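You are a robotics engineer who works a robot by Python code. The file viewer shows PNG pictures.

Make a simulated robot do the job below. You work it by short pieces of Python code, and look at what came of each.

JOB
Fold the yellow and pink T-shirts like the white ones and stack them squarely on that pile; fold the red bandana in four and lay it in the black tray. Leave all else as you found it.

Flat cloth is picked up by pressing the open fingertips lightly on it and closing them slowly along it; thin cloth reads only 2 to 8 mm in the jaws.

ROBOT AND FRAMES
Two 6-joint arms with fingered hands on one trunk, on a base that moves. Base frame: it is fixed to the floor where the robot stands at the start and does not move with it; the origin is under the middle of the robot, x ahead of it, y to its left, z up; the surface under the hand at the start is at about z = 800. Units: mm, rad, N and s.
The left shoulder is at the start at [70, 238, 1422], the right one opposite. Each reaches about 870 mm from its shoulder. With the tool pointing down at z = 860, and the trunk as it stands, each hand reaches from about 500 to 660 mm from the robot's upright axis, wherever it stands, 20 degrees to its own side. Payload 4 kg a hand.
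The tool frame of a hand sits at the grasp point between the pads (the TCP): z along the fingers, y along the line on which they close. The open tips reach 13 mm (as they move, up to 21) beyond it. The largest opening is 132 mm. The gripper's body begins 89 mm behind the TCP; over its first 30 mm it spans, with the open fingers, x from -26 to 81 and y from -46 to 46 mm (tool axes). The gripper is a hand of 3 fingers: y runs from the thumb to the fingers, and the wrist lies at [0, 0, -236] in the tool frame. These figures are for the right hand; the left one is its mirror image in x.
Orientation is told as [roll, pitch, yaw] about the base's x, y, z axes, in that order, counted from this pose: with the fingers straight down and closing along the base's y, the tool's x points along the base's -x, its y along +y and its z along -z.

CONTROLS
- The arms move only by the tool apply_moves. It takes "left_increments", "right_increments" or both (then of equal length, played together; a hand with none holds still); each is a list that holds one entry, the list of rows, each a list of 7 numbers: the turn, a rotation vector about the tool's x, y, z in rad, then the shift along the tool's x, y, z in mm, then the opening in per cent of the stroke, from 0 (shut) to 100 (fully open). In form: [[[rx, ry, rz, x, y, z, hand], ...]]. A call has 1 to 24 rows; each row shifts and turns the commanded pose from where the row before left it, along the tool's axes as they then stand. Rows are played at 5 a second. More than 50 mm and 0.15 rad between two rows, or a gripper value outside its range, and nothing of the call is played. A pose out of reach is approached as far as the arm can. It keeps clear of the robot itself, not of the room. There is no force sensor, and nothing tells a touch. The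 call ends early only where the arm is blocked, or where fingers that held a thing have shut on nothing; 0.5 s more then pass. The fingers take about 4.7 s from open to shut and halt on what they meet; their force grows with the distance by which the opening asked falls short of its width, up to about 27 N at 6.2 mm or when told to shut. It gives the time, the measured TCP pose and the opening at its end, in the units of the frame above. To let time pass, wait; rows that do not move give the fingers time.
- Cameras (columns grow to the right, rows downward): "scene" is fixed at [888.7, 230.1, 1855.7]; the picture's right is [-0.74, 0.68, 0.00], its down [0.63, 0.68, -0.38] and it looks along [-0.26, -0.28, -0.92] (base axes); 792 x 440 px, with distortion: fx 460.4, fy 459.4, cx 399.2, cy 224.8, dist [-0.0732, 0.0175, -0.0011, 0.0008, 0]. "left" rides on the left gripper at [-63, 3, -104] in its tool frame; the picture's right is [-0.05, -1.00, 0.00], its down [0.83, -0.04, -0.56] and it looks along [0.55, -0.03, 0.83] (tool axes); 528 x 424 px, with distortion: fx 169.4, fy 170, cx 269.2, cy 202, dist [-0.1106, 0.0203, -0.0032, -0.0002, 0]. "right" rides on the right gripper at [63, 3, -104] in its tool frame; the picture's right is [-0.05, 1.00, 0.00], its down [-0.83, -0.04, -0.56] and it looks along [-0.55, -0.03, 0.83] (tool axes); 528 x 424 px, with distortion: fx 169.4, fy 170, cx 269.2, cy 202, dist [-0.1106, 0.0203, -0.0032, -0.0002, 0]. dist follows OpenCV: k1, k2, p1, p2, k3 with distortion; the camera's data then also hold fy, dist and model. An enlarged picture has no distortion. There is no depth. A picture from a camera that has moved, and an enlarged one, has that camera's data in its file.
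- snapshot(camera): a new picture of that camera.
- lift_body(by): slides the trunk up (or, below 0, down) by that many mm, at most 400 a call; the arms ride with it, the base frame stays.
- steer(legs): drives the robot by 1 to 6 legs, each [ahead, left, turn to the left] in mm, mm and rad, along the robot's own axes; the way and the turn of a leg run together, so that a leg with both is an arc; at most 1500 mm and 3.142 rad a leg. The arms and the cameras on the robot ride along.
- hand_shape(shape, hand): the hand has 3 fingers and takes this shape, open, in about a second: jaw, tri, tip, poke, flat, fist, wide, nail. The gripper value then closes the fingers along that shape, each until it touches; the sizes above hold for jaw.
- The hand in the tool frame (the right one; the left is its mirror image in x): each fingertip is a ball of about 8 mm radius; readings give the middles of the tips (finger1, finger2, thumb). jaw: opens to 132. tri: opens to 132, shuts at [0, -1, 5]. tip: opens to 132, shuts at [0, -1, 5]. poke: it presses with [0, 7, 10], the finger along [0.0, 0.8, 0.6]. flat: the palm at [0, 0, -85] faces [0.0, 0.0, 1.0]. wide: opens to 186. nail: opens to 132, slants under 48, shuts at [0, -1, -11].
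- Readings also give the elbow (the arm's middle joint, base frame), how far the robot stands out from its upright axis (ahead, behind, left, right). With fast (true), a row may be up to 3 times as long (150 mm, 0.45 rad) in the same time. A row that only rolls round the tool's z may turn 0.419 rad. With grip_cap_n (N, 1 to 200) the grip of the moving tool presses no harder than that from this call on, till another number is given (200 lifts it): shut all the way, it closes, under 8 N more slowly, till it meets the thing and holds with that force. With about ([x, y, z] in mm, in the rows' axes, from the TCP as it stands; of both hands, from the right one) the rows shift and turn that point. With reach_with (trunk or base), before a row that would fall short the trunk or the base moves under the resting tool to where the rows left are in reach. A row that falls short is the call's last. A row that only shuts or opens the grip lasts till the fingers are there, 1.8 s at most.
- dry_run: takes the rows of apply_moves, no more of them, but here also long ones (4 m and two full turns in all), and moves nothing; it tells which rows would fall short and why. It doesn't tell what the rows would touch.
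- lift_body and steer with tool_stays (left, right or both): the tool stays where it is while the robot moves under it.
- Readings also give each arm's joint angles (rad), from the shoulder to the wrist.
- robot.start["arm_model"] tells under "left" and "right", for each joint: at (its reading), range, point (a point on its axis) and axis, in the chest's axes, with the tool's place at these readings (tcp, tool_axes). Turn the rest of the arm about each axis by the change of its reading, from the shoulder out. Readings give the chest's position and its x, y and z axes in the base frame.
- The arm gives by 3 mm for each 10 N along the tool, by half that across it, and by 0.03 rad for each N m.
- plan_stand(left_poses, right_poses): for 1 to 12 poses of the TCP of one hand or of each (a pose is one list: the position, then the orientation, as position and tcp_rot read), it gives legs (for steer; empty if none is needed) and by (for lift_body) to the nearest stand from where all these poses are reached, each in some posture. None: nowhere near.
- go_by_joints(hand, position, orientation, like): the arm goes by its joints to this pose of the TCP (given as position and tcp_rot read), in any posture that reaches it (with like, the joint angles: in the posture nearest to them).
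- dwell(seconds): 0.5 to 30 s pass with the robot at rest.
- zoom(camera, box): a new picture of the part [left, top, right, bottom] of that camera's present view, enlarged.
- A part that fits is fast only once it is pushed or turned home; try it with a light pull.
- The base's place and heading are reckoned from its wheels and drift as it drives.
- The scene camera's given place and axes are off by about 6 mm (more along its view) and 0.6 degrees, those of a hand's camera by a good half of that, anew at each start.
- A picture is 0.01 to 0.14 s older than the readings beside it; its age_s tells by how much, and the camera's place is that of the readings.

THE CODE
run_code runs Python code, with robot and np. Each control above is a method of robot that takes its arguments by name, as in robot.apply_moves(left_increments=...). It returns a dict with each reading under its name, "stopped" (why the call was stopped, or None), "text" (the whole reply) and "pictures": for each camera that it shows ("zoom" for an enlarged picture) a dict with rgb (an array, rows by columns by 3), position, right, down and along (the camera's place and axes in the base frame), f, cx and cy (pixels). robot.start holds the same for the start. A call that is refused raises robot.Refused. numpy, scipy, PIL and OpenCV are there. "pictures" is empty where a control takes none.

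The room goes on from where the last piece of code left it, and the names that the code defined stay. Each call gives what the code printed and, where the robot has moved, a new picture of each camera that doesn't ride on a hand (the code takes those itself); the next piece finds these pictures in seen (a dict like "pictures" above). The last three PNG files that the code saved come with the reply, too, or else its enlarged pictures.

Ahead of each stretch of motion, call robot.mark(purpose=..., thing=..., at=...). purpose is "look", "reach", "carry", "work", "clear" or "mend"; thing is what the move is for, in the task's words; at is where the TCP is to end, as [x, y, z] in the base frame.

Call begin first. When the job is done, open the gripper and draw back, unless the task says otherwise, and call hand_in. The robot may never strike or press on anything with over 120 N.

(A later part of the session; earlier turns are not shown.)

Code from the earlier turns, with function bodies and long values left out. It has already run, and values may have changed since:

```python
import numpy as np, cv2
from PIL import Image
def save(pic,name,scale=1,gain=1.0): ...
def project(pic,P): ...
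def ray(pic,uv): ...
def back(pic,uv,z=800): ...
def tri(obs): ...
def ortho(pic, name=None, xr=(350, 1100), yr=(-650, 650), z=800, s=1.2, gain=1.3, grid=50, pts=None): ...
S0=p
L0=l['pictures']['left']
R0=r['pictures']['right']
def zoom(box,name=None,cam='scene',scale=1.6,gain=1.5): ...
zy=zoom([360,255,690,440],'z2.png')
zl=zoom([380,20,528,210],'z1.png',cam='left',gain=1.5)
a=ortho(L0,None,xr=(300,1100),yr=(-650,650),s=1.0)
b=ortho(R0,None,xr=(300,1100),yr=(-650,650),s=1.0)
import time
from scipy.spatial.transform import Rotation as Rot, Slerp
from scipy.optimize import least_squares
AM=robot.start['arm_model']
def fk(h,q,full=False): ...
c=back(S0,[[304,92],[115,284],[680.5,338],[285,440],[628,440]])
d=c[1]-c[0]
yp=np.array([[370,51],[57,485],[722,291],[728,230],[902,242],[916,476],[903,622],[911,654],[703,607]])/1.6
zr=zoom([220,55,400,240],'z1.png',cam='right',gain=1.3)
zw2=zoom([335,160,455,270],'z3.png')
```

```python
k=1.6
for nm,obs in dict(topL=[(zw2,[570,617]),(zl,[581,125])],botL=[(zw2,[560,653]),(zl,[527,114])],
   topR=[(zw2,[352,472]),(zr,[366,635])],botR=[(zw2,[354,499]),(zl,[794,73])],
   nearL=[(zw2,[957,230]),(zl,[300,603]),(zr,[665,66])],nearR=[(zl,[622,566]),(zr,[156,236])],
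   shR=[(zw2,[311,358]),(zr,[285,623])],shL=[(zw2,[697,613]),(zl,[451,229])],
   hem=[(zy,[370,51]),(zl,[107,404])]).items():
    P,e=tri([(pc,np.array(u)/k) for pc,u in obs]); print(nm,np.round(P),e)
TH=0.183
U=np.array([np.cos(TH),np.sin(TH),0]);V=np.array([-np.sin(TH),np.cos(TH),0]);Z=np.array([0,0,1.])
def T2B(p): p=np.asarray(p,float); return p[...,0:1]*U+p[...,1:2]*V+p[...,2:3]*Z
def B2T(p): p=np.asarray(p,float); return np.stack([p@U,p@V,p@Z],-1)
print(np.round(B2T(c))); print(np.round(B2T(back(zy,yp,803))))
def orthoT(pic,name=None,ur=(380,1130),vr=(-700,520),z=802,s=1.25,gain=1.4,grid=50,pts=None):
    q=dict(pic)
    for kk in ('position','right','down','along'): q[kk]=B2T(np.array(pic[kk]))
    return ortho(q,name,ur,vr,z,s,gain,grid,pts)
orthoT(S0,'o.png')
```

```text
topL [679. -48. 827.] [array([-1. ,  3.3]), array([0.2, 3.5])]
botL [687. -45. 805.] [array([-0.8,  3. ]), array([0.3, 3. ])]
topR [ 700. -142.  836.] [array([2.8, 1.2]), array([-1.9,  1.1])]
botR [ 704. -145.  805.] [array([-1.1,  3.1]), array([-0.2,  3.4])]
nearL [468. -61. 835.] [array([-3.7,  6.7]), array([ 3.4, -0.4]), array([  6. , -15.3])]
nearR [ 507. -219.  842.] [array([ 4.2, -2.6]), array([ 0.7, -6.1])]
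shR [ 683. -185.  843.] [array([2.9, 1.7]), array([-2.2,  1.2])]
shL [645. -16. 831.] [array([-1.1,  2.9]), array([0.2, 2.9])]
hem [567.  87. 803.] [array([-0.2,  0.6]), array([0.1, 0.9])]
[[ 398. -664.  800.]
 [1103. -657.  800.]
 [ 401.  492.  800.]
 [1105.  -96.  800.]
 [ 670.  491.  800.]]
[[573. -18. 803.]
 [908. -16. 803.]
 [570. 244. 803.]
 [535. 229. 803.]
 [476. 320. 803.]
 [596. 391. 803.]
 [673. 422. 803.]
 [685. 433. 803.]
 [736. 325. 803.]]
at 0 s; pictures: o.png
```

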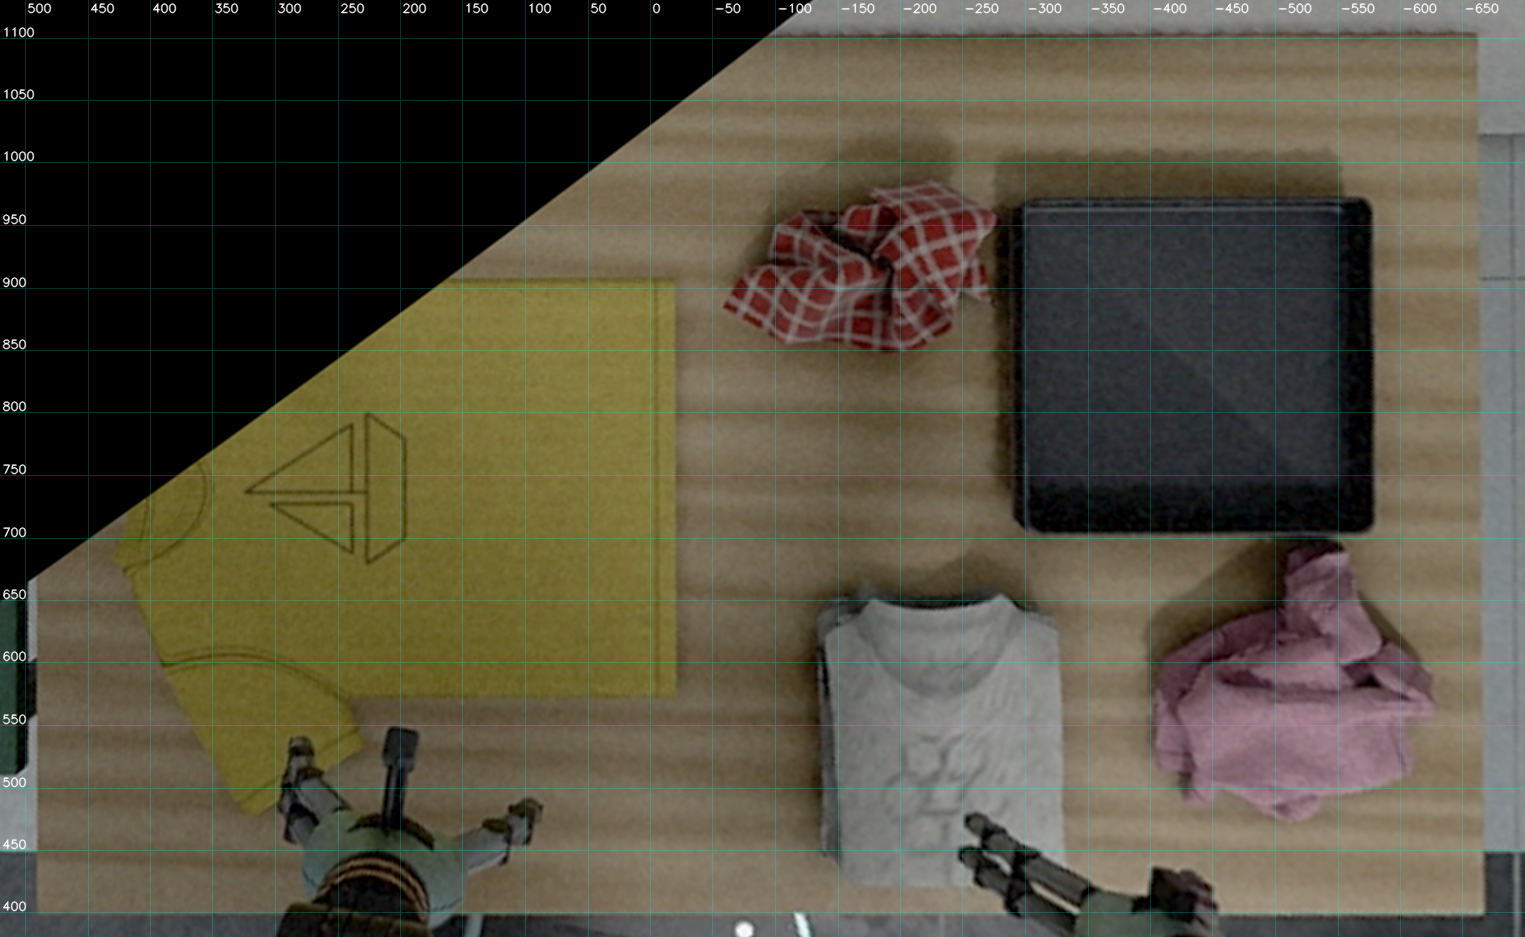

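```python
R_DOWN=np.diag([-1.,1,-1])
def rpy2R(r): return Rot.from_euler('xyz',r).as_matrix()@R_DOWN
def R2rpy(R): return Rot.from_matrix(R@R_DOWN).as_euler('xyz')
def Rz(a): return Rot.from_rotvec([0,0,a]).as_matrix()
def Ry(a): return Rot.from_rotvec([0,a,0]).as_matrix()
def Rx(a): return Rot.from_rotvec([a,0,0]).as_matrix()
IDX=[0,1,3,4,5,6]
_M={}
for h in AM:
    m=AM[h]; ax=np.array(m['axis'],float); n=np.linalg.norm(ax,axis=1); n[n==0]=1
    _M[h]=dict(ax=ax/n[:,None],pt=np.array(m['point'],float),at=np.array(m['at']),tcp=np.array(m['tcp']),A=np.array(m['tool_axes']).T,lo=np.array(m['range'])[:,0],hi=np.array(m['range'])[:,1])
def rod(a,t):
    K=np.array([[0,-a[2],a[1]],[a[2],0,-a[0]],[-a[1],a[0],0]]); return np.eye(3)+np.sin(t)*K+(1-np.cos(t))*K@K
def fkj(h,q):
    m=_M[h]; R=np.eye(3); t=np.zeros(3); pts=[];axs=[]
    for i in range(7):
        pts.append(R@m['pt'][i]+t); axs.append(R@m['ax'][i])
        if i==2: continue
        Ri=rod(m['ax'][i],q[i]-m['at'][i]); t=t+R@(m['pt'][i]-Ri@m['pt'][i]); R=R@Ri
    return R@m['tcp']+t,R@m['A'],np.array(pts),np.array(axs)
def ik(h,P,R,q0=None,it=60):
    m=_M[h]; q=np.array(m['at'] if q0 is None else q0,float)
    for _ in range(it):
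        p,A,pts,axs=fkj(h,q)
        e=np.r_[P-p,200*Rot.from_matrix(R@A.T).as_rotvec()]
        if np.linalg.norm(e)<.05: break
        J=np.array([np.r_[np.cross(axs[i],p-pts[i]),200*axs[i]] for i in IDX]).T
        dq=J.T@np.linalg.solve(J@J.T+25*np.eye(6),e)
        dq*=min(1,.4/np.abs(dq).max()); q[IDX]+=dq
    marg=np.minimum(q-m['lo'],m['hi']-q); marg[2]=9
    return q,np.linalg.norm(e),marg
for tilt in (0,15,30):
  for cz in (1422,1320,1220,1150):
    out=[]
    for y in (238,100,0,-100):
        ok=[]
        for x in range(250,900,10):
            q,e,mg=ik('left',np.array([x,y,812-cz]),Ry(-np.radians(tilt))@R_DOWN)
            if e<1 and mg.min()>0.01 and q[3]>0.25: ok.append(x)
        out.append((y,min(ok),max(ok)) if ok else (y,None))
    print(tilt,cz,out)
for yaw in (-90,0,90): print(yaw,np.round(ik('left',np.array([600,238,-450]),Rz(np.radians(yaw))@R_DOWN)[0],2),np.round(ik('right',np.array([600,-238,-450]),Rz(np.radians(yaw))@R_DOWN)[0],2))
zoom([440,0,792,300],'z1.png')
zoom([150,190,400,400],'z2.png',cam='left')
```

```text
0 1422 [(238, 250, 580), (100, 370, 560), (0, None), (-100, None)]
0 1320 [(238, 250, 640), (100, 460, 620), (0, 590, 590), (-100, None)]
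0 1220 [(238, 540, 680), (100, 520, 660), (0, 630, 630), (-100, None)]
0 1150 [(238, 620, 690), (100, 590, 680), (0, None), (-100, None)]
15 1422 [(238, 250, 630), (100, 420, 610), (0, None), (-100, None)]
15 1320 [(238, 250, 700), (100, 520, 680), (0, None), (-100, None)]
15 1220 [(238, 310, 730), (100, 580, 720), (0, 690, 690), (-100, None)]
15 1150 [(238, 540, 750), (100, 600, 740), (0, None), (-100, None)]
30 1422 [(238, 250, 670), (100, 440, 650), (0, None), (-100, None)]
30 1320 [(238, 250, 740), (100, 560, 720), (0, 690, 690), (-100, None)]
30 1220 [(238, 340, 780), (100, 620, 770), (0, 740, 740), (-100, None)]
30 1150 [(238, 410, 800), (100, 650, 790), (0, 760, 760), (-100, None)]
-90 [ 0.65  0.    0.    1.09  0.   -1.74 -0.  ] [ 0.65 -0.    0.    1.09 -0.   -1.74 -0.  ]
0 [ 0.65  0.    0.    1.08  0.   -1.74  1.57] [ 0.65 -0.    0.    1.09 -0.   -1.74 -1.57]
90 [ 0.65  0.    0.    1.09  0.   -1.74  3.14] [ 0.65 -0.    0.    1.09 -0.   -1.74 -3.14]
at 0 s; pictures: z1.png, z2.png
```

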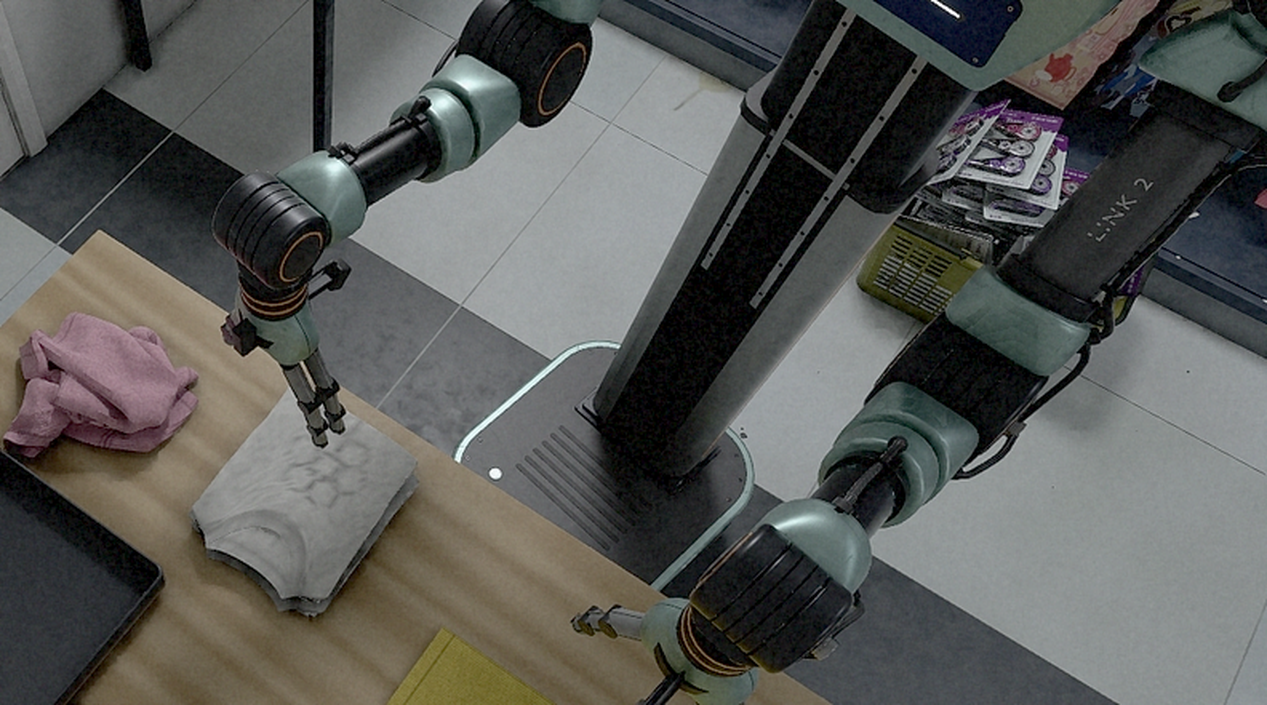

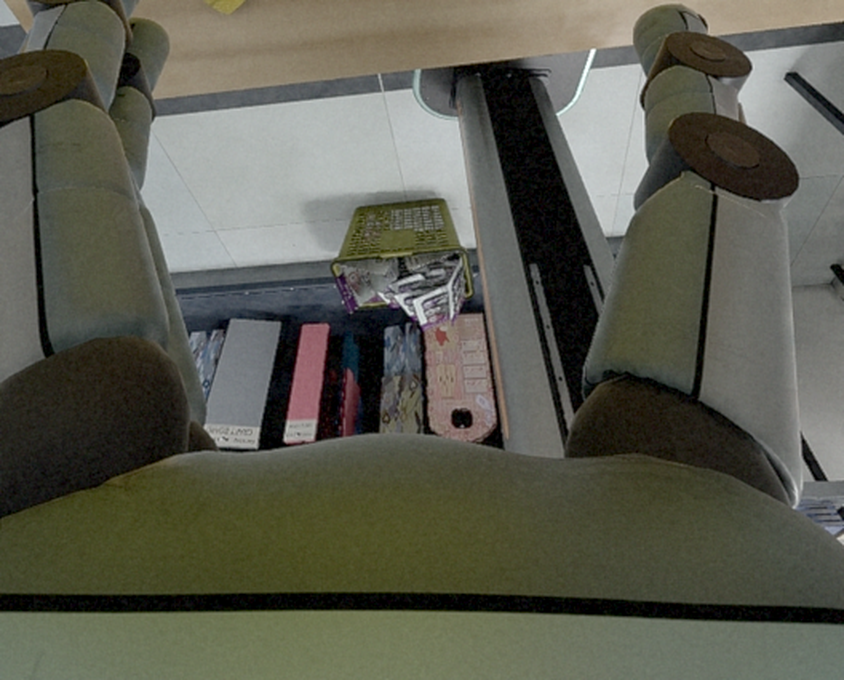

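```python
zb1=zoom([450,100,660,270],'z1.png',gain=2.0)
zb2=zoom([260,190,400,340],'z2.png',cam='left',gain=1.8)
zb3=zoom([230,0,400,100],'z3.png',cam='right',gain=1.8)
for z in (0,100,200,300):
    print(z,np.round(back(S0,[[465,190],[525,143],[595,200],[553,250],[527,170],[557,205],[580,185]],z)[:,:2]).tolist(), np.round(B2T(back(S0,[[665,383],[750,432]],z))).tolist())
```

```text
0 [[31.0, -263.0], [-361.0, -244.0], [-369.0, 172.0], [-42.0, 196.0], [-256.0, -141.0], [-221.0, 70.0], [-378.0, 77.0]] [[211.0, 839.0, 0.0], [182.0, 1195.0, 0.0]]
100 [[77.0, -237.0], [-293.0, -219.0], [-301.0, 175.0], [8.0, 198.0], [-194.0, -121.0], [-161.0, 78.0], [-310.0, 85.0]] [[249.0, 798.0, 100.0], [221.0, 1134.0, 100.0]]
200 [[123.0, -210.0], [-226.0, -193.0], [-233.0, 178.0], [58.0, 200.0], [-133.0, -101.0], [-101.0, 87.0], [-242.0, 93.0]] [[287.0, 756.0, 200.0], [261.0, 1073.0, 200.0]]
300 [[169.0, -183.0], [-159.0, -168.0], [-166.0, 181.0], [108.0, 202.0], [-71.0, -81.0], [-41.0, 95.0], [-173.0, 102.0]] [[325.0, 714.0, 300.0], [301.0, 1012.0, 300.0]]
at 0 s; pictures: z1.png, z2.png, z3.png
```

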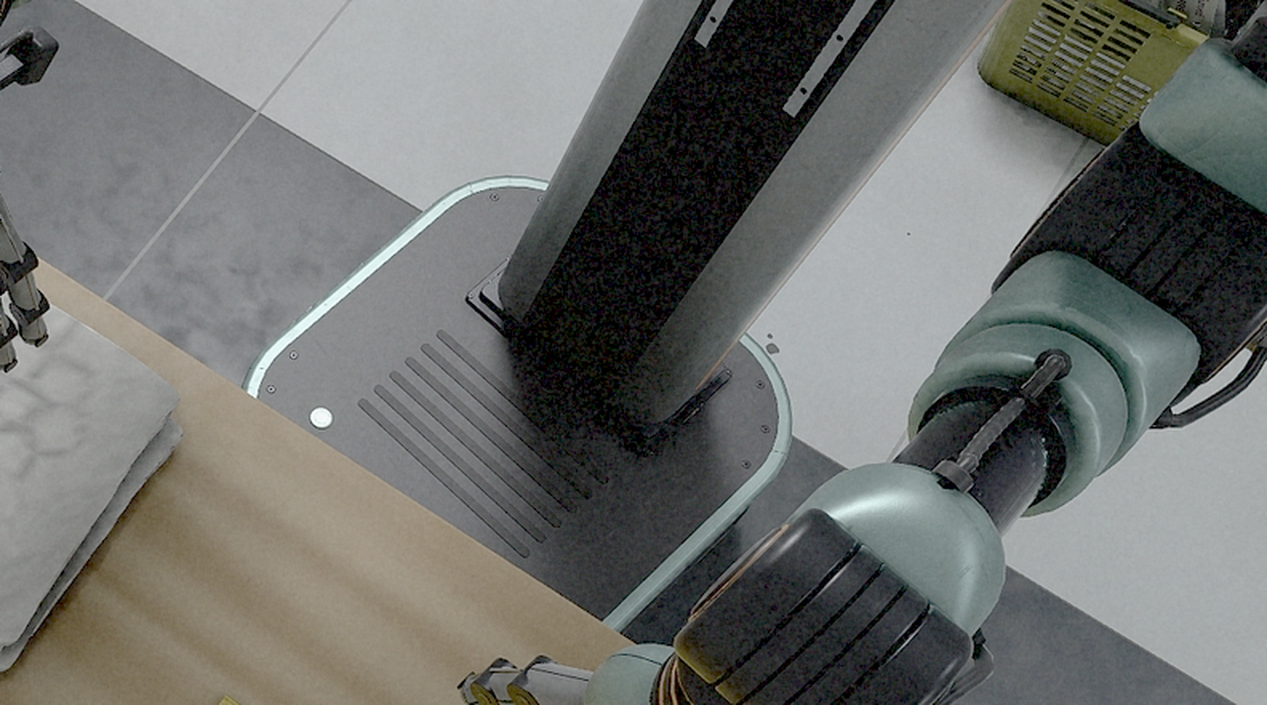

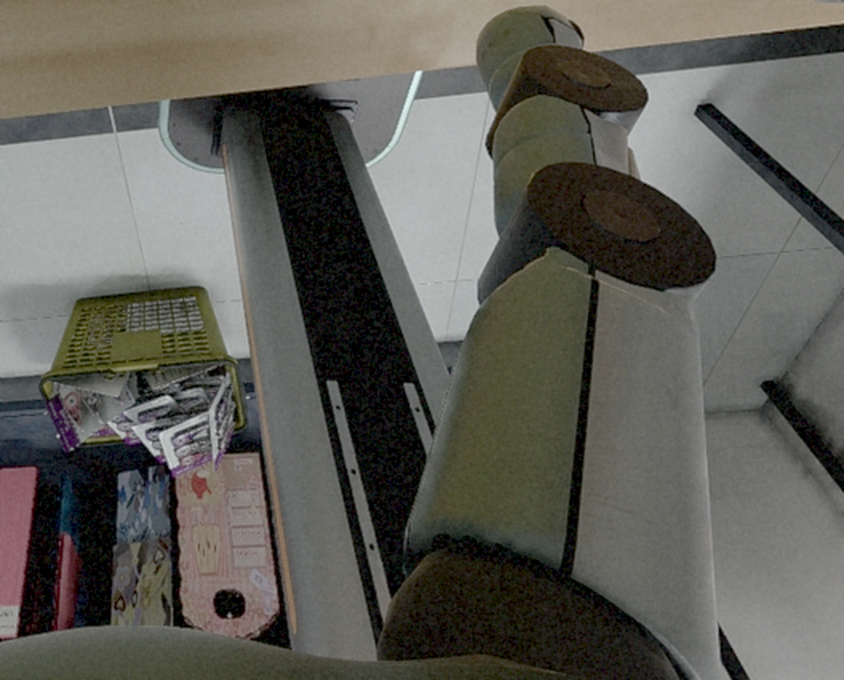

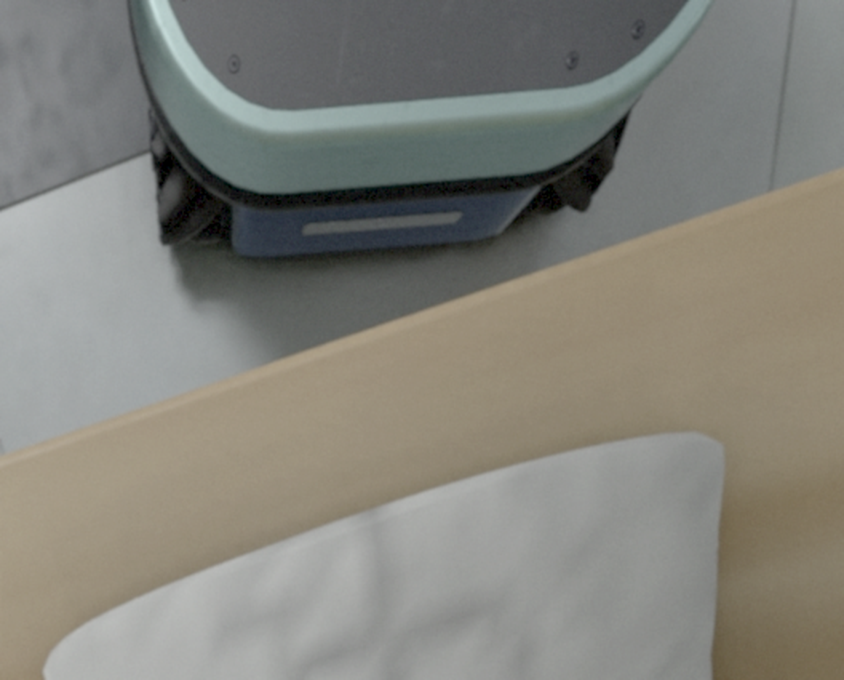

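```python
from scipy.interpolate import PchipInterpolator, CubicSpline
HS=('left','right')
RT=Rz(TH)
def Rtool(yaw=-90,pitch=0,lean=0,head=0):
    """orientation in table frame. head: heading of ref. frame; yaw about the tool axis; pitch>0: tips point ahead; lean>0: tips point to the left"""
    return Rz(np.radians(head))@Ry(-np.radians(pitch))@Rx(np.radians(lean))@Rz(np.radians(yaw))@R_DOWN
def chk(h,P,R,stand,q0=None):
    u,v,hd,cz=stand; Rr=Rz(np.radians(hd))
    p=Rr.T@(np.array(P,float)-np.array([u,v,cz]))-np.array([3,0,0])
    q,e,mg=ik(h,p,Rr.T@R,q0)
    return q,e,mg
def chkpath(h,path,stand,verbose=True):
    q=None; worst=9
    for P,R in path:
        q,e,mg=chk(h,P,R,stand,q)
        m=min(mg.min(),q[3]-0.2) if e<1 else -1
        worst=min(worst,m)
        if verbose: print(h,np.round(P),np.round(q,2),round(e,1),round(m,2),'elbow z',round(fkj(h,q)[2][3][2]+stand[3]))
    return worst
def flip_path(dv):
    L=[((505,322,812),0),((520,322,1000),25),((500,322,1200),60),((440,322,1320),75),((560,322,1220),65),((700,322,1080),50),((790,322,960),45),((700,322,900),30),((630,322,825),20)]
    Rr=[((595,0,812),0),((590,0,920),20),((520,0,1110),50),((440,0,1230),65),((560,0,1130),55),((700,0,990),50),((790,0,870),45),((750,0,850),35),((715,0,825),30)]
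    return [(p,Rtool(-90,a)) for p,a in L],[(p,Rtool(-90,a)) for p,a in Rr]
pl,pr=flip_path(0)
for u in (0,30,60,90):
    for cz in (1422,1370,1320,1270):
        print(u,cz,round(chkpath('left',pl,(u,160,0,cz),False),2),round(chkpath('right',pr,(u,160,0,cz),False),2))
chkpath('left',pl,(30,160,0,1340));chkpath('right',pr,(30,160,0,1340))
```

```text
0 1422 -2.79 -1
0 1370 -1 -1
0 1320 -1 -2.65
0 1270 -1.04 -2.64
30 1422 -1 -1
30 1370 -1 -2.61
30 1320 -1 -1
30 1270 -1 -1
60 1422 -1 -2.61
60 1370 -1 -2.6
60 1320 -1 -2.58
60 1270 -1 -1
90 1422 -1 -2.6
90 1370 -2.56 -1.17
90 1320 -1 -2.56
90 1270 -2.52 -2.55
left [505 322 812] [ 0.19 -0.2   0.    1.5  -0.2  -1.69  0.01] 0.0 0.2 elbow z 1038
left [ 520  322 1000] [ 0.08 -0.46  0.    2.16 -0.43 -1.75 -0.25] 0.0 -0.06 elbow z 1057
left [ 500  322 1200] [-0.1  -1.52  0.    2.66 -0.54 -1.13 -1.25] 28.6 -1 elbow z 1321
left [ 440  322 1320] [ 0.39 -1.51  0.    2.91 -0.77 -1.52 -1.32] 46.7 -1 elbow z 1333
left [ 560  322 1220] [ 0.09 -1.05  0.    2.49 -0.48 -1.24 -0.82] 0.0 -0.65 elbow z 1184
left [ 700  322 1080] [ 0.4  -0.28  0.    1.81 -0.25 -1.33 -0.07] 0.0 0.12 elbow z 1069
left [790 322 960] [ 0.62 -0.16  0.    1.12 -0.19 -0.96  0.08] 0.0 0.25 elbow z 1101
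left [700 322 900] [ 0.46 -0.17  0.    1.3  -0.18 -1.24  0.05] 0.0 0.23 elbow z 1072
left [630 322 825] [ 0.34 -0.17  0.    1.3  -0.18 -1.3   0.05] 0.0 0.23 elbow z 1053
right [595   0 812] [ 0.51 -0.16  0.    1.04 -0.14 -1.57  0.08] 0.0 0.25 elbow z 1080
right [590   0 920] [ 0.25 -0.26  0.    1.71 -0.26 -1.61 -0.04] 0.0 0.14 elbow z 1048
right [ 520    0 1110] [-0.13 -1.03  0.    2.48 -0.51 -1.26 -0.79] 0.0 -0.63 elbow z 1174
right [ 440    0 1230] [-0.09 -1.86  0.    2.89 -0.5  -1.25 -1.67] 65.5 -1 elbow z 1430
right [ 560    0 1130] [ 0.01 -0.79  0.    2.39 -0.44 -1.31 -0.57] 0.0 -0.39 elbow z 1115
right [700   0 990] [ 0.28 -0.25  0.    1.67 -0.23 -1.08 -0.03] 0.0 0.15 elbow z 1051
right [790   0 870] [ 0.65 -0.14  0.    0.78 -0.22 -0.66  0.16] 0.0 0.26 elbow z 1107
right [750   0 850] [ 0.6  -0.14  0.    0.89 -0.19 -0.89  0.12] 0.0 0.26 elbow z 1097
right [715   0 825] [ 0.53 -0.15  0.    0.96 -0.18 -0.97  0.1 ] 0.0 0.25 elbow z 1083
at 0 s; pictures: none, as the robot has not moved
```

```python
def solve_soft(h,P,R,stand,q0=None,w=(1,1,2),mg=0.10,it=80,qprev=None):
    """reach P exactly, stay near R (weights about the tool's x,y,z), keep joint margins. table frame."""
    u,v,hd,cz=stand; Rr=Rz(np.radians(hd)); m=_M[h]
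    p0=Rr.T@(np.array(P,float)-np.array([u,v,cz]))-np.array([3,0,0]); R0=Rr.T@R
    lo=m['lo']+mg; hi=m['hi']-mg; lo=lo.copy(); lo[3]=0.40
    q=np.clip(np.array(m['at'] if q0 is None else q0,float),lo,hi); q[2]=0
    W=np.array(w,float)*40
    def f(x):
        q[IDX]=x; p,A,pts,axs=fkj(h,q)
        return np.r_[(p-p0)*10,W*Rot.from_matrix(R0.T@A).as_rotvec()]
    def jac(x):
        q[IDX]=x; p,A,pts,axs=fkj(h,q)
        return np.array([np.r_[10*np.cross(axs[i],p-pts[i]),W*(R0.T@axs[i])] for i in IDX]).T
    r=least_squares(f,np.clip(q[IDX],lo[IDX]+1e-4,hi[IDX]-1e-4),jac,bounds=(lo[IDX],hi[IDX]),max_nfev=it)
    q[IDX]=r.x; p,A,pts,axs=fkj(h,q)
    return q.copy(),Rr@A,np.linalg.norm(p-p0),np.degrees(Rot.from_matrix(R0.T@A).as_rotvec())
def softpath(h,path,stand,verbose=True,**kw):
    q=None; w=0; out=[]
    for P,R in path:
        q,A,e,d=solve_soft(h,P,R,stand,q,**kw); w=max(w,np.linalg.norm(d)+10*e); out.append((P,A))
        if verbose: print(h[0],np.round(P),np.round(q,2),'e',round(e,1),'dev',np.round(d),'elb',round(fkj(h,q)[2][3][2]+stand[3]))
    return w,out
L=[((505,322,812),0),((530,322,1000),30),((520,322,1200),65),((450,322,1320),85),((570,322,1215),70),((700,322,1080),55),((735,322,990),45),((700,322,900),35),((630,322,825),30)]
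Rr=[((595,0,812),0),((600,0,920),25),((540,0,1110),55),((450,0,1230),75),((570,0,1125),65),((700,0,990),55),((745,0,910),45),((745,0,860),38),((718,0,825),35)]
pl,pr=[(p,Rtool(-90,a)) for p,a in L],[(p,Rtool(-90,a)) for p,a in Rr]
for u in (-60,-30,0,30):
    print(u,[(cz,round(softpath('left',pl,(u,160,0,cz),False)[0]),round(softpath('right',pr,(u,160,0,cz),False)[0])) for cz in (1422,1370,1320,1270)])
softpath('left',pl,(-10,160,0,1320));softpath('right',pr,(-10,160,0,1320));
```

```text
-60 [(1422, 26, 607), (1370, 411, 296), (1320, 434, 341), (1270, 402, 409)]
-30 [(1422, 31, 380), (1370, 706, 504), (1320, 731, 632), (1270, 698, 705)]
0 [(1422, 906, 585), (1370, 55, 784), (1320, 173, 51), (1270, 272, 48)]
30 [(1422, 90, 32), (1370, 304, 60), (1320, 461, 58), (1270, 567, 143)]
l [505 322 812] [ 0.33 -0.19  0.    1.38 -0.18 -1.71  0.03] e 0.0 dev [-0.  0.  0.] elb 1032
l [ 530  322 1000] [ 0.22 -0.3   0.    2.06 -0.22 -1.76 -0.13] e 0.0 dev [ 1. -4. -0.] elb 1029
l [ 520  322 1200] [ 0.42 -0.3   0.    2.41 -0.08 -1.91 -0.19] e 6.1 dev [ 11. -11.  -0.] elb 1054
l [ 450  322 1320] [ 0.66 -0.3   0.    2.41 -0.   -1.91 -0.16] e 90.7 dev [ 17. -15.  -2.] elb 1099
l [ 570  322 1215] [ 0.31 -0.3   0.    2.36 -0.02 -1.48 -0.23] e 0.0 dev [  1. -10.  -0.] elb 1038
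l [ 700  322 1080] [ 0.48 -0.24  0.    1.69 -0.23 -1.22 -0.03] e 0.0 dev [-0.  0.  0.] elb 1060
l [735 322 990] [ 0.6  -0.18  0.    1.31 -0.19 -1.13  0.05] e 0.0 dev [-0. -0.  0.] elb 1077
l [700 322 900] [ 0.55 -0.16  0.    1.2  -0.18 -1.14  0.07] e 0.0 dev [-0.  0.  0.] elb 1067
l [630 322 825] [ 0.35 -0.17  0.    1.29 -0.19 -1.13  0.05] e 0.0 dev [0. 0. 0.] elb 1035
r [595   0 812] [ 0.68 -0.14  0.    0.83 -0.11 -1.52  0.1 ] e 0.0 dev [-0.  0.  0.] elb 1094
r [600   0 920] [ 0.36 -0.23  0.    1.6  -0.23 -1.53 -0.01] e 0.0 dev [-0.  0.  0.] elb 1040
r [ 540    0 1110] [ 0.15 -0.3   0.    2.34 -0.04 -1.56 -0.21] e 0.0 dev [ 1. 10. -0.] elb 1023
r [ 450    0 1230] [ 0.58  0.48  0.    2.41  1.17 -1.91  0.52] e 0.1 dev [33. 35. -0.] elb 1101
r [ 570    0 1125] [ 0.11 -0.3   0.    2.29 -0.   -1.29 -0.25] e 0.0 dev [ 0.  9. -0.] elb 1020
r [700   0 990] [ 0.37 -0.22  0.    1.56 -0.22 -0.97  0.  ] e 0.0 dev [ 0. -0.  0.] elb 1041
r [745   0 910] [ 0.6  -0.16  0.    1.06 -0.2  -0.88  0.1 ] e 0.0 dev [0. 0. 0.] elb 1076
r [745   0 860] [ 0.71 -0.14  0.    0.78 -0.19 -0.84  0.13] e 0.0 dev [0. 0. 0.] elb 1100
r [718   0 825] [ 0.65 -0.14  0.    0.8  -0.19 -0.84  0.13] e 0.0 dev [0. 0. 0.] elb 1086
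at 0 s; pictures: none, as the robot has not moved
```

```python
import copy,pickle
ST=dict(last=robot.start)
COR=dict(t=np.zeros(3),a=0.0)   # odometry base frame -> table frame correction
def o2w(P): return Rz(COR['a'])@(RT.T@np.asarray(P,float))+COR['t']
def w2o(P): return RT@(Rz(-COR['a'])@(np.asarray(P,float)-COR['t']))
def o2wR(R): return Rz(COR['a'])@RT.T@R
def w2oR(R): return RT@Rz(-COR['a'])@R
CMD={}
def meas(h,r=None):
    r=r or ST['last']; return o2w(r[h+'_position']),o2wR(rpy2R(r[h+'_tcp_rot']))
def sync(hs=HS,opening=False):
    r=ST['last']
    for h in hs:
        o=CMD[h][2] if h in CMD and not opening else min(100,r[h+'_opening']/1.32)
        CMD[h]=[np.array(r[h+'_position'],float),rpy2R(r[h+'_tcp_rot']),o]
def cmd(h): return o2w(CMD[h][0]),o2wR(CMD[h][1])
def stand():
    r=ST['last']; x,y,a=r['robot x, y, heading']; p=o2w([x,y,0])
    return (p[0],p[1],np.degrees(a-TH+COR['a']),r['chest position'][2])
sync()
def interp(h,keys):
    """keys: (rows, P or None, R or None, opening% or None), table frame; smooth start and stop"""
    P0,R0=cmd(h); o=CMD[h][2]; ts=[0];Ps=[P0];Rs=[R0];Os=[o]
    for n,P,R,oo in keys:
        ts.append(ts[-1]+n); Ps.append(Ps[-1] if P is None else np.array(P,float)); Rs.append(Rs[-1] if R is None else R); Os.append(Os[-1] if oo is None else oo)
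    ts=np.array(ts,float); N=int(ts[-1]); t=np.arange(1,N+1)
    from scipy.interpolate import CubicHermiteSpline
    def herm(Y):
        Y=np.array(Y); d=PchipInterpolator(ts,Y).derivative()(ts)
        d[0]=0.4*(Y[1]-Y[0])/(ts[1]-ts[0]); d[-1]=0.3*(Y[-1]-Y[-2])/(ts[-1]-ts[-2])
        return CubicHermiteSpline(ts,Y,d)(t)
    P=herm(Ps)
    qs=[Rot.from_matrix(R).as_quat() for R in Rs]
    for i in range(1,len(qs)):
        if qs[i]@qs[i-1]<0: qs[i]=-qs[i]
    Rm=Rot.from_quat(herm(qs)).as_matrix()
    return [(P[i],Rm[i],float(np.interp(t[i],ts,Os))) for i in range(N)]
def torows(h,samples,start=None):
    P,R=(CMD[h][0],CMD[h][1]) if start is None else start; rows=[]
    for Pw,Rw,o in samples:
        P2,R2=w2o(Pw),w2oR(Rw)
        rows.append([*Rot.from_matrix(R.T@R2).as_rotvec(),*(R.T@(P2-P)),float(np.clip(o,0,100))]); P,R=P2,R2
    return [[float(x) for x in r_] for r_ in rows]
def report(r=None):
    r=r or ST['last']
    for h in HS:
        P,R=meas(h,r); Pc,Rc=cmd(h)
        print(h[0],np.round(P,1),'err',np.round(P-Pc,1),'rot',np.round(Rot.from_matrix(R@Rc.T).as_rotvec(),3),'open',r[h+'_opening'],'tips',r[h+'_fingertips'])
    print('stand',np.round(stand(),1),'t',r['time'],'stopped',r['stopped'])
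def checkS(S,st=None,verbose=False):
    st=st or stand(); ok=True
    for h,s in S.items():
        q=np.array(ST['last'][h+'_joint angles']); wm=(9,None); rows=np.array(torows(h,s)); dq=0
        for i,(P,R,o) in enumerate(s):
            q2,e,mg=chk(h,P,R,st,q.copy()); m=min(mg.min(),q2[3]-0.2) if e<1 else -1
            if i>0: dq=max(dq,np.abs(q2-q).max())
            q=q2
            if m<wm[0]: wm=(round(m,2),i,np.round(q,2).tolist())
            if verbose: print(h[0],i,np.round(P),np.round(q,2),round(m,2))
        print(h,'rows',len(s),'max step',np.linalg.norm(rows[:,3:6],axis=1).max().round(1),np.linalg.norm(rows[:,:3],axis=1).max().round(3),'max dq',round(dq,2),'margin',wm)
        ok&=wm[0]>0
    return ok
def play(S,dry=False,quiet=False,**kw):
    n=max(len(s) for s in S.values())
    S={h:s+[s[-1]]*(n-len(s)) for h,s in S.items()}
    for i in range(0,n,24):
        a={h+'_increments':[torows(h,s[i:i+24])] for h,s in S.items()}
        if dry:
            print(robot.dry_run(**a)['text']); return
        r=robot.apply_moves(**a,**kw); ST['last']=r
        for h,s in S.items():
            P,R,o=s[i:i+24][-1]; CMD[h]=[w2o(P),w2oR(R),o]
        if r['stopped']:
            print('STOPPED',r['text']); report(); sync(); return r
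    if not quiet: report()
    return r
def move(left=None,right=None,dry=False,check=False,**kw):
    S={h:interp(h,k) for h,k in (('left',left),('right',right)) if k}
    if check or dry: checkS(S)
    if check: return S
    return play(S,dry,**kw)
def mark(purpose,thing,at): robot.mark(purpose=purpose,thing=thing,at=[float(x) for x in w2o(at)])
def toW(pic,cam):
    q=dict(pic)
    if cam=='scene':
        for kk in ('position','right','down','along'): q[kk]=B2T(np.array(pic[kk]))
    else:
        q['position']=o2w(pic['position'])
        for kk in ('right','down','along'): q[kk]=o2wR(np.array(pic[kk]))
    return q
def snap(cam,name=None,scale=None,gain=1.4):
    pc=toW(robot.snapshot(camera=cam)['pictures'][cam],cam)
    if name: save(pc,name,scale or 2,gain)
    return pc
def zoomW(box,name=None,cam='scene',scale=1.6,gain=1.5): return toW(zoom(box,name,cam,scale,gain),cam)
P,R=cmd('right'); print(P)
tgt=(345,-250,965)
mark('look','floor under the table',tgt)
r=move(right=[(7,tgt,Rtool(-10,0),70)])
print(r['text'])
RR=snap('right','r.png',gain=1.6)
```

```text
[ 514.77968623 -284.73419998  948.3       ]
l [ 585.   166.1 1012. ] err [ 0.6  0.2 -0.3] rot [ 0.     0.001 -0.   ] open 132.0 tips [[-12.0, 74.3, 5.3], [12.0, 73.8, 4.8], [-0.2, -74.8, 4.2]]
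r [ 435.4 -268.2  956.2] err [ 90.4 -18.2  -8.8] rot [ 0.     0.002 -0.008] open 109.6 tips [[12.7, 58.7, 5.7], [-12.6, 59.2, 6.2], [0.4, -58.0, 4.4]]
stand [ 1.4000e+00  3.0000e-01 -1.0400e+01  1.4218e+03] t 1.4 stopped None
time: 1.4
left_position: [545.0, 269.8, 1012.0]
left_tcp_rot: [-0.002, 0.003, 0.0]
left_opening: 132.0
left_shape: jaw
left_fingertips: [[-12.0, 74.3, 5.3], [12.0, 73.8, 4.8], [-0.2, -74.8, 4.2]]
left_joint angles: [0.469, 0.087, 0.0, 1.515, 0.086, -1.986, 1.566]
left_elbow: [241.0, 266.0, 1151.0]
right_position: [476.9, -184.5, 956.2]
right_tcp_rot: [0.0, 0.002, 0.0]
right_opening: 109.6
right_shape: jaw
right_fingertips: [[12.7, 58.7, 5.7], [-12.6, 59.2, 6.2], [0.4, -58.0, 4.4]]
right_joint angles: [0.213, -0.171, 0.0, 1.691, -0.176, -1.901, -1.592]
right_elbow: [166.0, -183.0, 1120.0]
right hand out of reach, approached as far as the arm can: row 4 (row 4: the arm would meet the robot's body; short by 23.0 mm and 0.0 rad)
right joints allow a turn about the tool's z of: [4.538, -1.396]
trunk travel left (down, up): [-868.0, 72.0]
robot x, y, heading: [1.3, 0.5, 0.001]
stands out: [630.0, 240.0, 350.0, 300.0]
chest position: [4.5, 0.4, 1421.8]
chest axes: [[1.0, 0.0, -0.0032], [0.0, 1.0, -0.0003], [0.0032, 0.0003, 1.0]]
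at 1 s; pictures: scene, r.png
```

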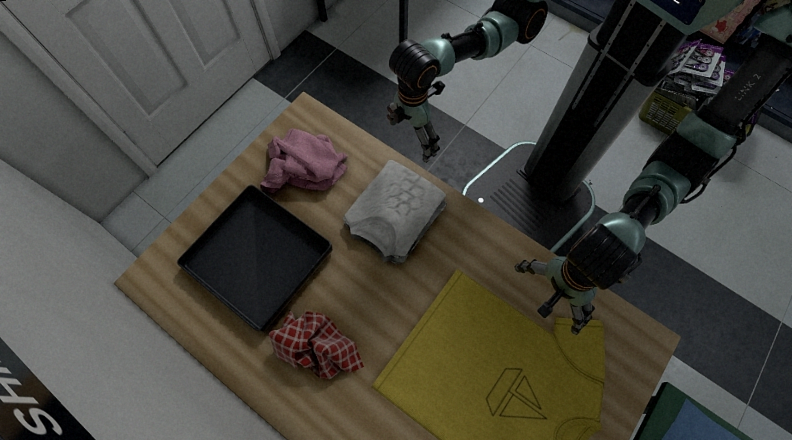

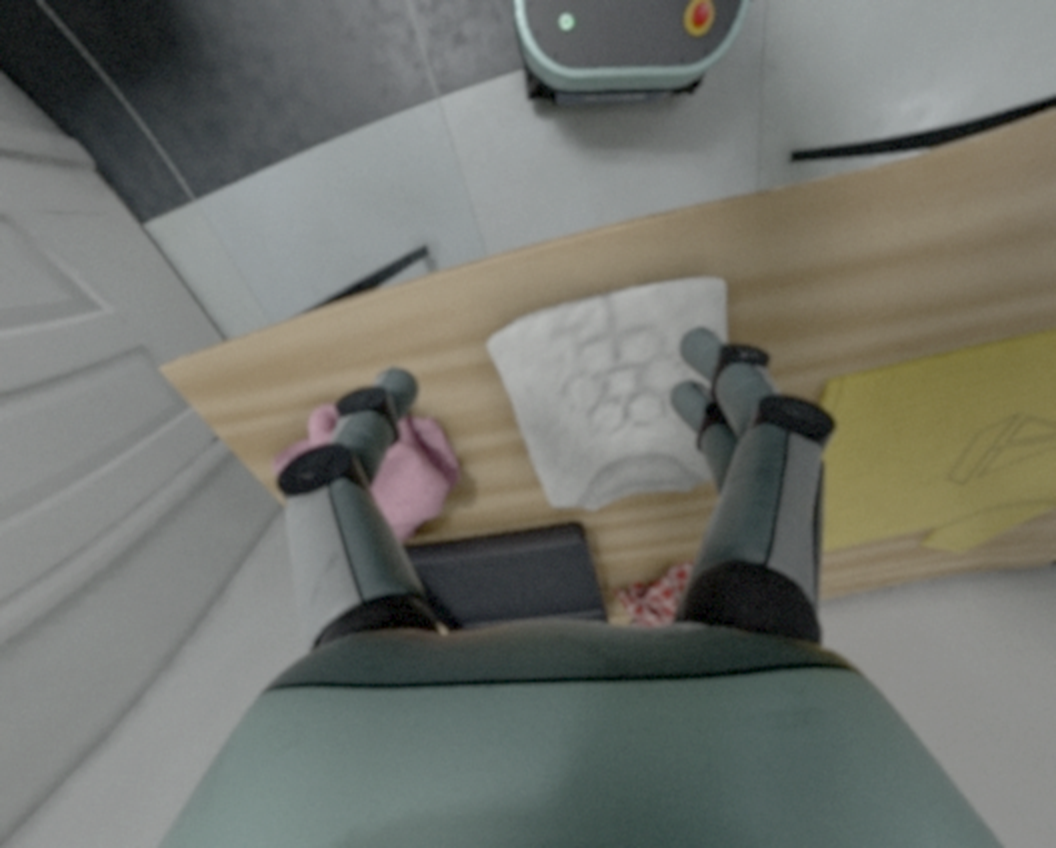

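```python
sync(['right'],opening=False); CMD['right'][2]=109.6/1.32
print(np.round(back(RR,np.array([[427,250],[793,157]])/2,0)))
# leg line at various assumed u
for uv in ([900,143],[1050,104],[320,305]):
    d=ray(RR,np.array(uv)/2)[0]; o=RR['position']; t=(450-o[0])/d[0]; print(uv,np.round(o+t*d))
zoom([380,30,528,110],'z1.png',cam='right')
def dry1(h,P,R,o=50):
    rows=torows(h,[(np.array(P,float),R,o)])
    return robot.dry_run(**{h+'_increments':[rows]})
r=dry1('right',(345,-250,965),Rtool(-10,0)); print(r)
```

```text
[[ 453. -612.    0.]
 [ 440.  449.    0.]]
[900, 143] [450. 599. 161.]
[1050, 104] [450. 680. 316.]
[320, 305] [ 450. -675.  485.]
{'stopped': None, 'text': "right hand would fall short: row 1 (row 1: the arm would meet the robot's body; short by 93.0 mm and 0.0 rad; no clear posture reaches the last pose from here; it does with the base 71.0 mm ahead and 71.0 to the left; it does with the tool turned by [0.262, 0.0, 0.0] rad about the base axes; with reach_with the robot looks for a place from which the rows are in reach)\nright fingertips at the last pose, as now bent (base frame): [[370.0, -125.0, 960.0], [394.0, -125.0, 960.0], [383.0, -242.0, 961.0]]", 'right hand would fall short': "row 1 (row 1: the arm would meet the robot's body; short by 93.0 mm and 0.0 rad; no clear posture reaches the last pose from here; it does with the base 71.0 mm ahead and 71.0 to the left; it does with the tool turned by [0.262, 0.0, 0.0] rad about the base axes; with reach_with the robot looks for a place from which the rows are in reach)", 'right fingertips at the last pose, as now bent (base frame)': [[370.0, -125.0, 960.0], [394.0, -125.0, 960.0], [383.0, -242.0, 961.0]], 'pictures': {}}
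at 1 s; pictures: scene, z1.png
```

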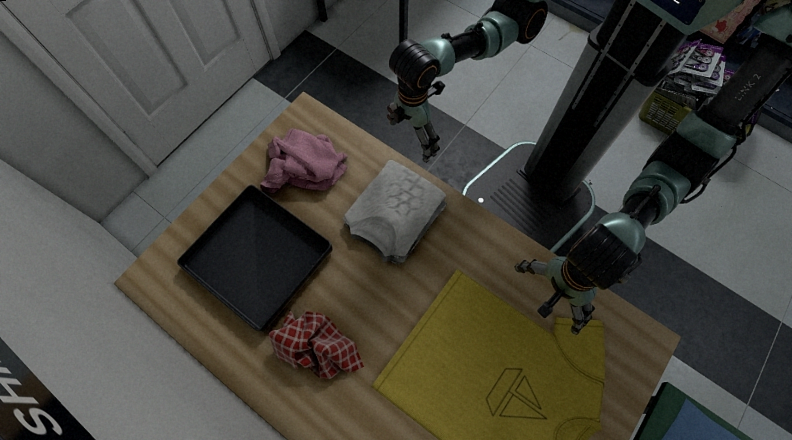

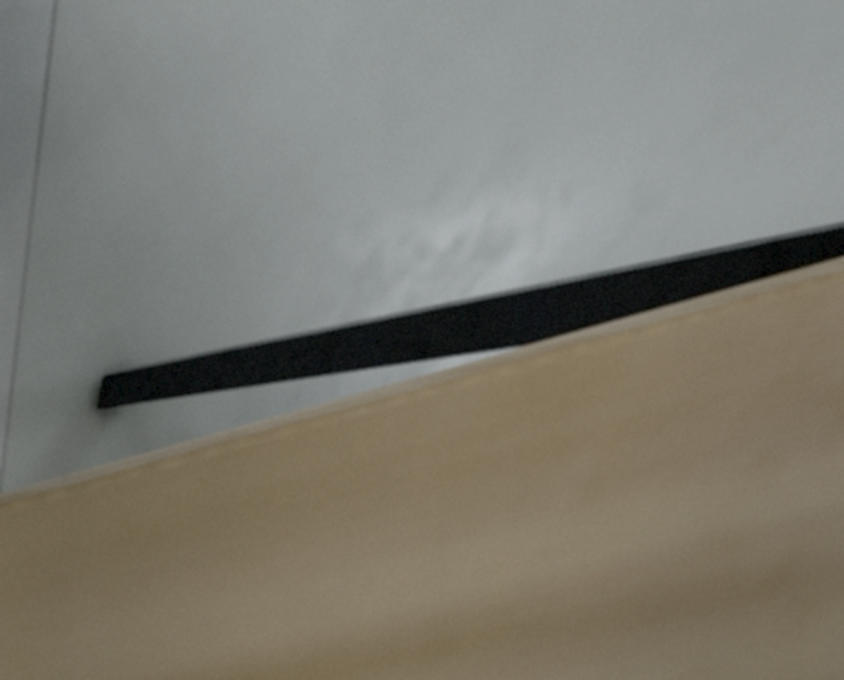

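```python
def q2pose(h,q):
    r=ST['last']; p,A,_,_=fkj(h,np.array(q,float)); C=np.array(r['chest axes']).T
    return o2w(np.array(r['chest position'])+C@p),o2wR(C@A)
t0=time.time()
for q4 in (1.0,1.7,2.2):
  for q1 in (-0.1,0.1,0.2,0.3,0.4,0.5,0.7,1.0):
    lo,hi=-0.40,0.15; why=''
    for it in range(6):
        q2=lo if it==0 else (lo+hi)/2
        P,R=q2pose('right',[q1,q2,0,q4,0,-1.3,-1.0])
        r=dry1('right',P,R)
        if 'fall short' in r['text']:
            lo=q2; why=r['text'][38:85]
        else:
            hi=q2
            if it==0: break
    print(q4,q1,round(hi,3),np.round(fkj('right',np.array([q1,hi,0,q4,0,-1.3,-1.0]))[2][3]),why)
print(time.time()-t0, r['text'])
```

```text
1.0 -0.1 -0.073 [  65. -214. -320.] w 1: the arm would meet the robot's body; short
1.0 0.1 -0.108 [ 128. -204. -313.] w 1: the arm would meet the robot's body; short
1.0 0.2 -0.142 [ 159. -193. -304.] w 1: the arm would meet the robot's body; short
1.0 0.3 -0.142 [ 189. -193. -293.] w 1: the arm would meet the robot's body; short
1.0 0.4 -0.159 [ 217. -187. -279.] w 1: the arm would meet the robot's body; short
1.0 0.5 -0.159 [ 245. -187. -262.] w 1: the arm would meet the robot's body; short
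1.0 0.7 -0.177 [ 293. -182. -221.] w 1: the arm would meet the robot's body; short
1.0 1.0 -0.159 [ 349. -187. -144.] w 1: the arm would meet the robot's body; short
1.7 -0.1 -0.177 [  65. -182. -316.] w 1: the arm would meet the robot's body; short
1.7 0.1 -0.177 [ 128. -182. -310.] w 1: the arm would meet the robot's body; short
1.7 0.2 -0.159 [ 159. -187. -303.] w 1: the arm would meet the robot's body; short
1.7 0.3 -0.159 [ 189. -187. -293.] w 1: the arm would meet the robot's body; short
1.7 0.4 -0.177 [ 217. -182. -278.] w 1: the arm would meet the robot's body; short
1.7 0.5 -0.211 [ 243. -171. -260.] w 1: the arm would meet the robot's body; short
1.7 0.7 -0.263 [ 289. -155. -216.] w 1: the arm would meet the robot's body; short
1.7 1.0 -0.228 [ 345. -166. -142.] w 1: the arm would meet the robot's body; short
2.2 -0.1 -0.177 [  65. -182. -316.] w 1: the arm would meet the robot's body; short
2.2 0.1 -0.177 [ 128. -182. -310.] w 1: the arm would meet the robot's body; short
2.2 0.2 -0.159 [ 159. -187. -303.] w 1: the arm would meet the robot's body; short
2.2 0.3 -0.159 [ 189. -187. -293.] w 1: the arm would meet the robot's body; short
2.2 0.4 -0.177 [ 217. -182. -278.] w 1: the arm would meet the robot's body; short
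2.2 0.5 -0.211 [ 243. -171. -260.] w 1: the arm would meet the robot's body; short
2.2 0.7 -0.28 [ 288. -150. -215.] w 1: the arm would meet the robot's body; short
2.2 1.0 -0.348 [ 336. -129. -136.] w 1: the arm would meet the robot's body; short
11.158398151397705 every row is in reach
right fingertips at the last pose, as now bent (base frame): [[555.0, -85.0, 1711.0], [553.0, -103.0, 1727.0], [599.0, -170.0, 1642.0]]
at 1 s; pictures: scene
```

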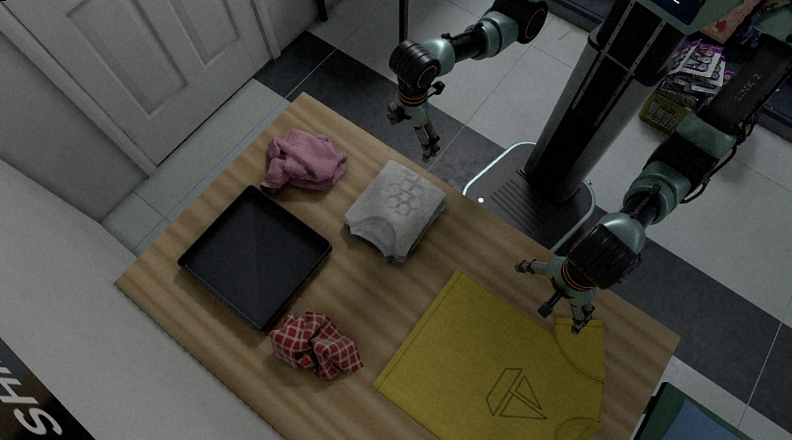

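```python
res=[]
def wrist2pose(h,W,pitch):
    r=ST['last']; s=stand()
    R=Rtool(-90,pitch,0,s[2]); Pw=np.array([s[0],s[1],s[3]])+Rz(np.radians(s[2]))@(np.array(W,float)+[3,0,0])
    return Pw+236*R[:,2],R
for z,pitch in ((-400,20),(-300,20),(-200,30),(-100,50),(0,70)):
    for x in (300,400,500,580,650):
        P,R=wrist2pose('right',(x,-238,z),pitch)
        if 'fall short' in dry1('right',P,R)['text']: print(z,x,'no'); continue
        lo,hi=-238,20; why=''
        for it in range(6):
            y=(lo+hi)/2; P,R=wrist2pose('right',(x,y,z),pitch); r=dry1('right',P,R)
            if 'fall short' in r['text']: hi=y; why=r['right hand would fall short'][14:90]
            else: lo=y
        P,R=wrist2pose('right',(x,lo,z),pitch); q,e,mg=chk('right',P,R,stand())
        print(z,x,round(lo),np.round(q[[0,1,3]],2),why); res.append((x,lo,z,q))
```

```text
-400 300 -186 [-0.32 -0.17  1.69] the arm would meet the robot's body; short by 12.0 mm and 0.105 rad; the las
-400 400 -169 [-0.01 -0.17  1.4 ] the arm would meet the robot's body; short by 7.0 mm and 0.07 rad; the last 
-400 500 -145 [ 0.37 -0.17  0.91] the arm would meet the robot's body; short by 35.0 mm and 0.279 rad; the las
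-400 580 no
-400 650 no
-300 300 -206 [-0.36 -0.16  2.05] the arm would meet the robot's body; short by 4.0 mm and 0.052 rad; the last
-300 400 -186 [-0.04 -0.18  1.76] the arm would meet the robot's body; short by 6.0 mm and 0.157 rad; the last
-300 500 -169 [ 0.28 -0.17  1.36] the arm would meet the robot's body; short by 10.0 mm and 0.122 rad; the las
-300 580 -109 [ 0.63 -0.23  0.8 ] the arm would meet the robot's body; short by 160.0 mm and 1.204 rad; anothe
-300 650 no
-200 300 -214 [-0.29 -0.19  2.32] the arm would meet the robot's body; short by 6.0 mm and 0.122 rad; no clear
-200 400 -202 [ 0.03 -0.17  2.01] the arm would meet the robot's body; short by 3.0 mm and 0.07 rad; the last 
-200 500 -182 [ 0.32 -0.17  1.62] the arm would meet the robot's body; short by 11.0 mm and 0.105 rad; the las
-200 580 -125 [ 0.6  -0.24  1.17] the arm would meet the robot's body; short by 12.0 mm and 0.087 rad; the las
-200 650 -73 [ 1.14 -0.26  0.19] the arm would meet the robot's body; short by 299.0 mm and 1.501 rad; anothe
-100 300 -222 [-0.08 -0.19  2.51] the arm would meet the robot's body; short by 8.0 mm and 0.07 rad; no clear 
-100 400 -210 [ 0.2  -0.17  2.17] the arm would meet the robot's body; short by 8.0 mm and 0.052 rad; the last
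-100 500 -182 [ 0.45 -0.2   1.77] the arm would meet the robot's body; short by 6.0 mm and 0.035 rad; the last
-100 580 -125 [ 0.69 -0.27  1.34] the arm would meet the robot's body; short by 19.0 mm and 0.087 rad; the las
-100 650 -44 [ 1.07 -0.33  0.63] the arm would meet the robot's body; short by 124.0 mm and 0.489 rad; anothe
0 300 no
0 400 -206 [ 0.46 -0.21  2.22] the arm would meet the robot's body; short by 13.0 mm and 0.07 rad; the last
0 500 -169 [ 0.65 -0.25  1.81] the arm would meet the robot's body; short by 4.0 mm and 0.017 rad; the last
0 580 -113 [ 0.86 -0.31  1.38] the arm would meet the robot's body; short by 16.0 mm and 0.052 rad; the las
0 650 -36 [ 1.2  -0.35  0.7 ] the arm would meet the robot's body; short by 129.0 mm and 0.436 rad; anothe
at 1 s; pictures: scene
```

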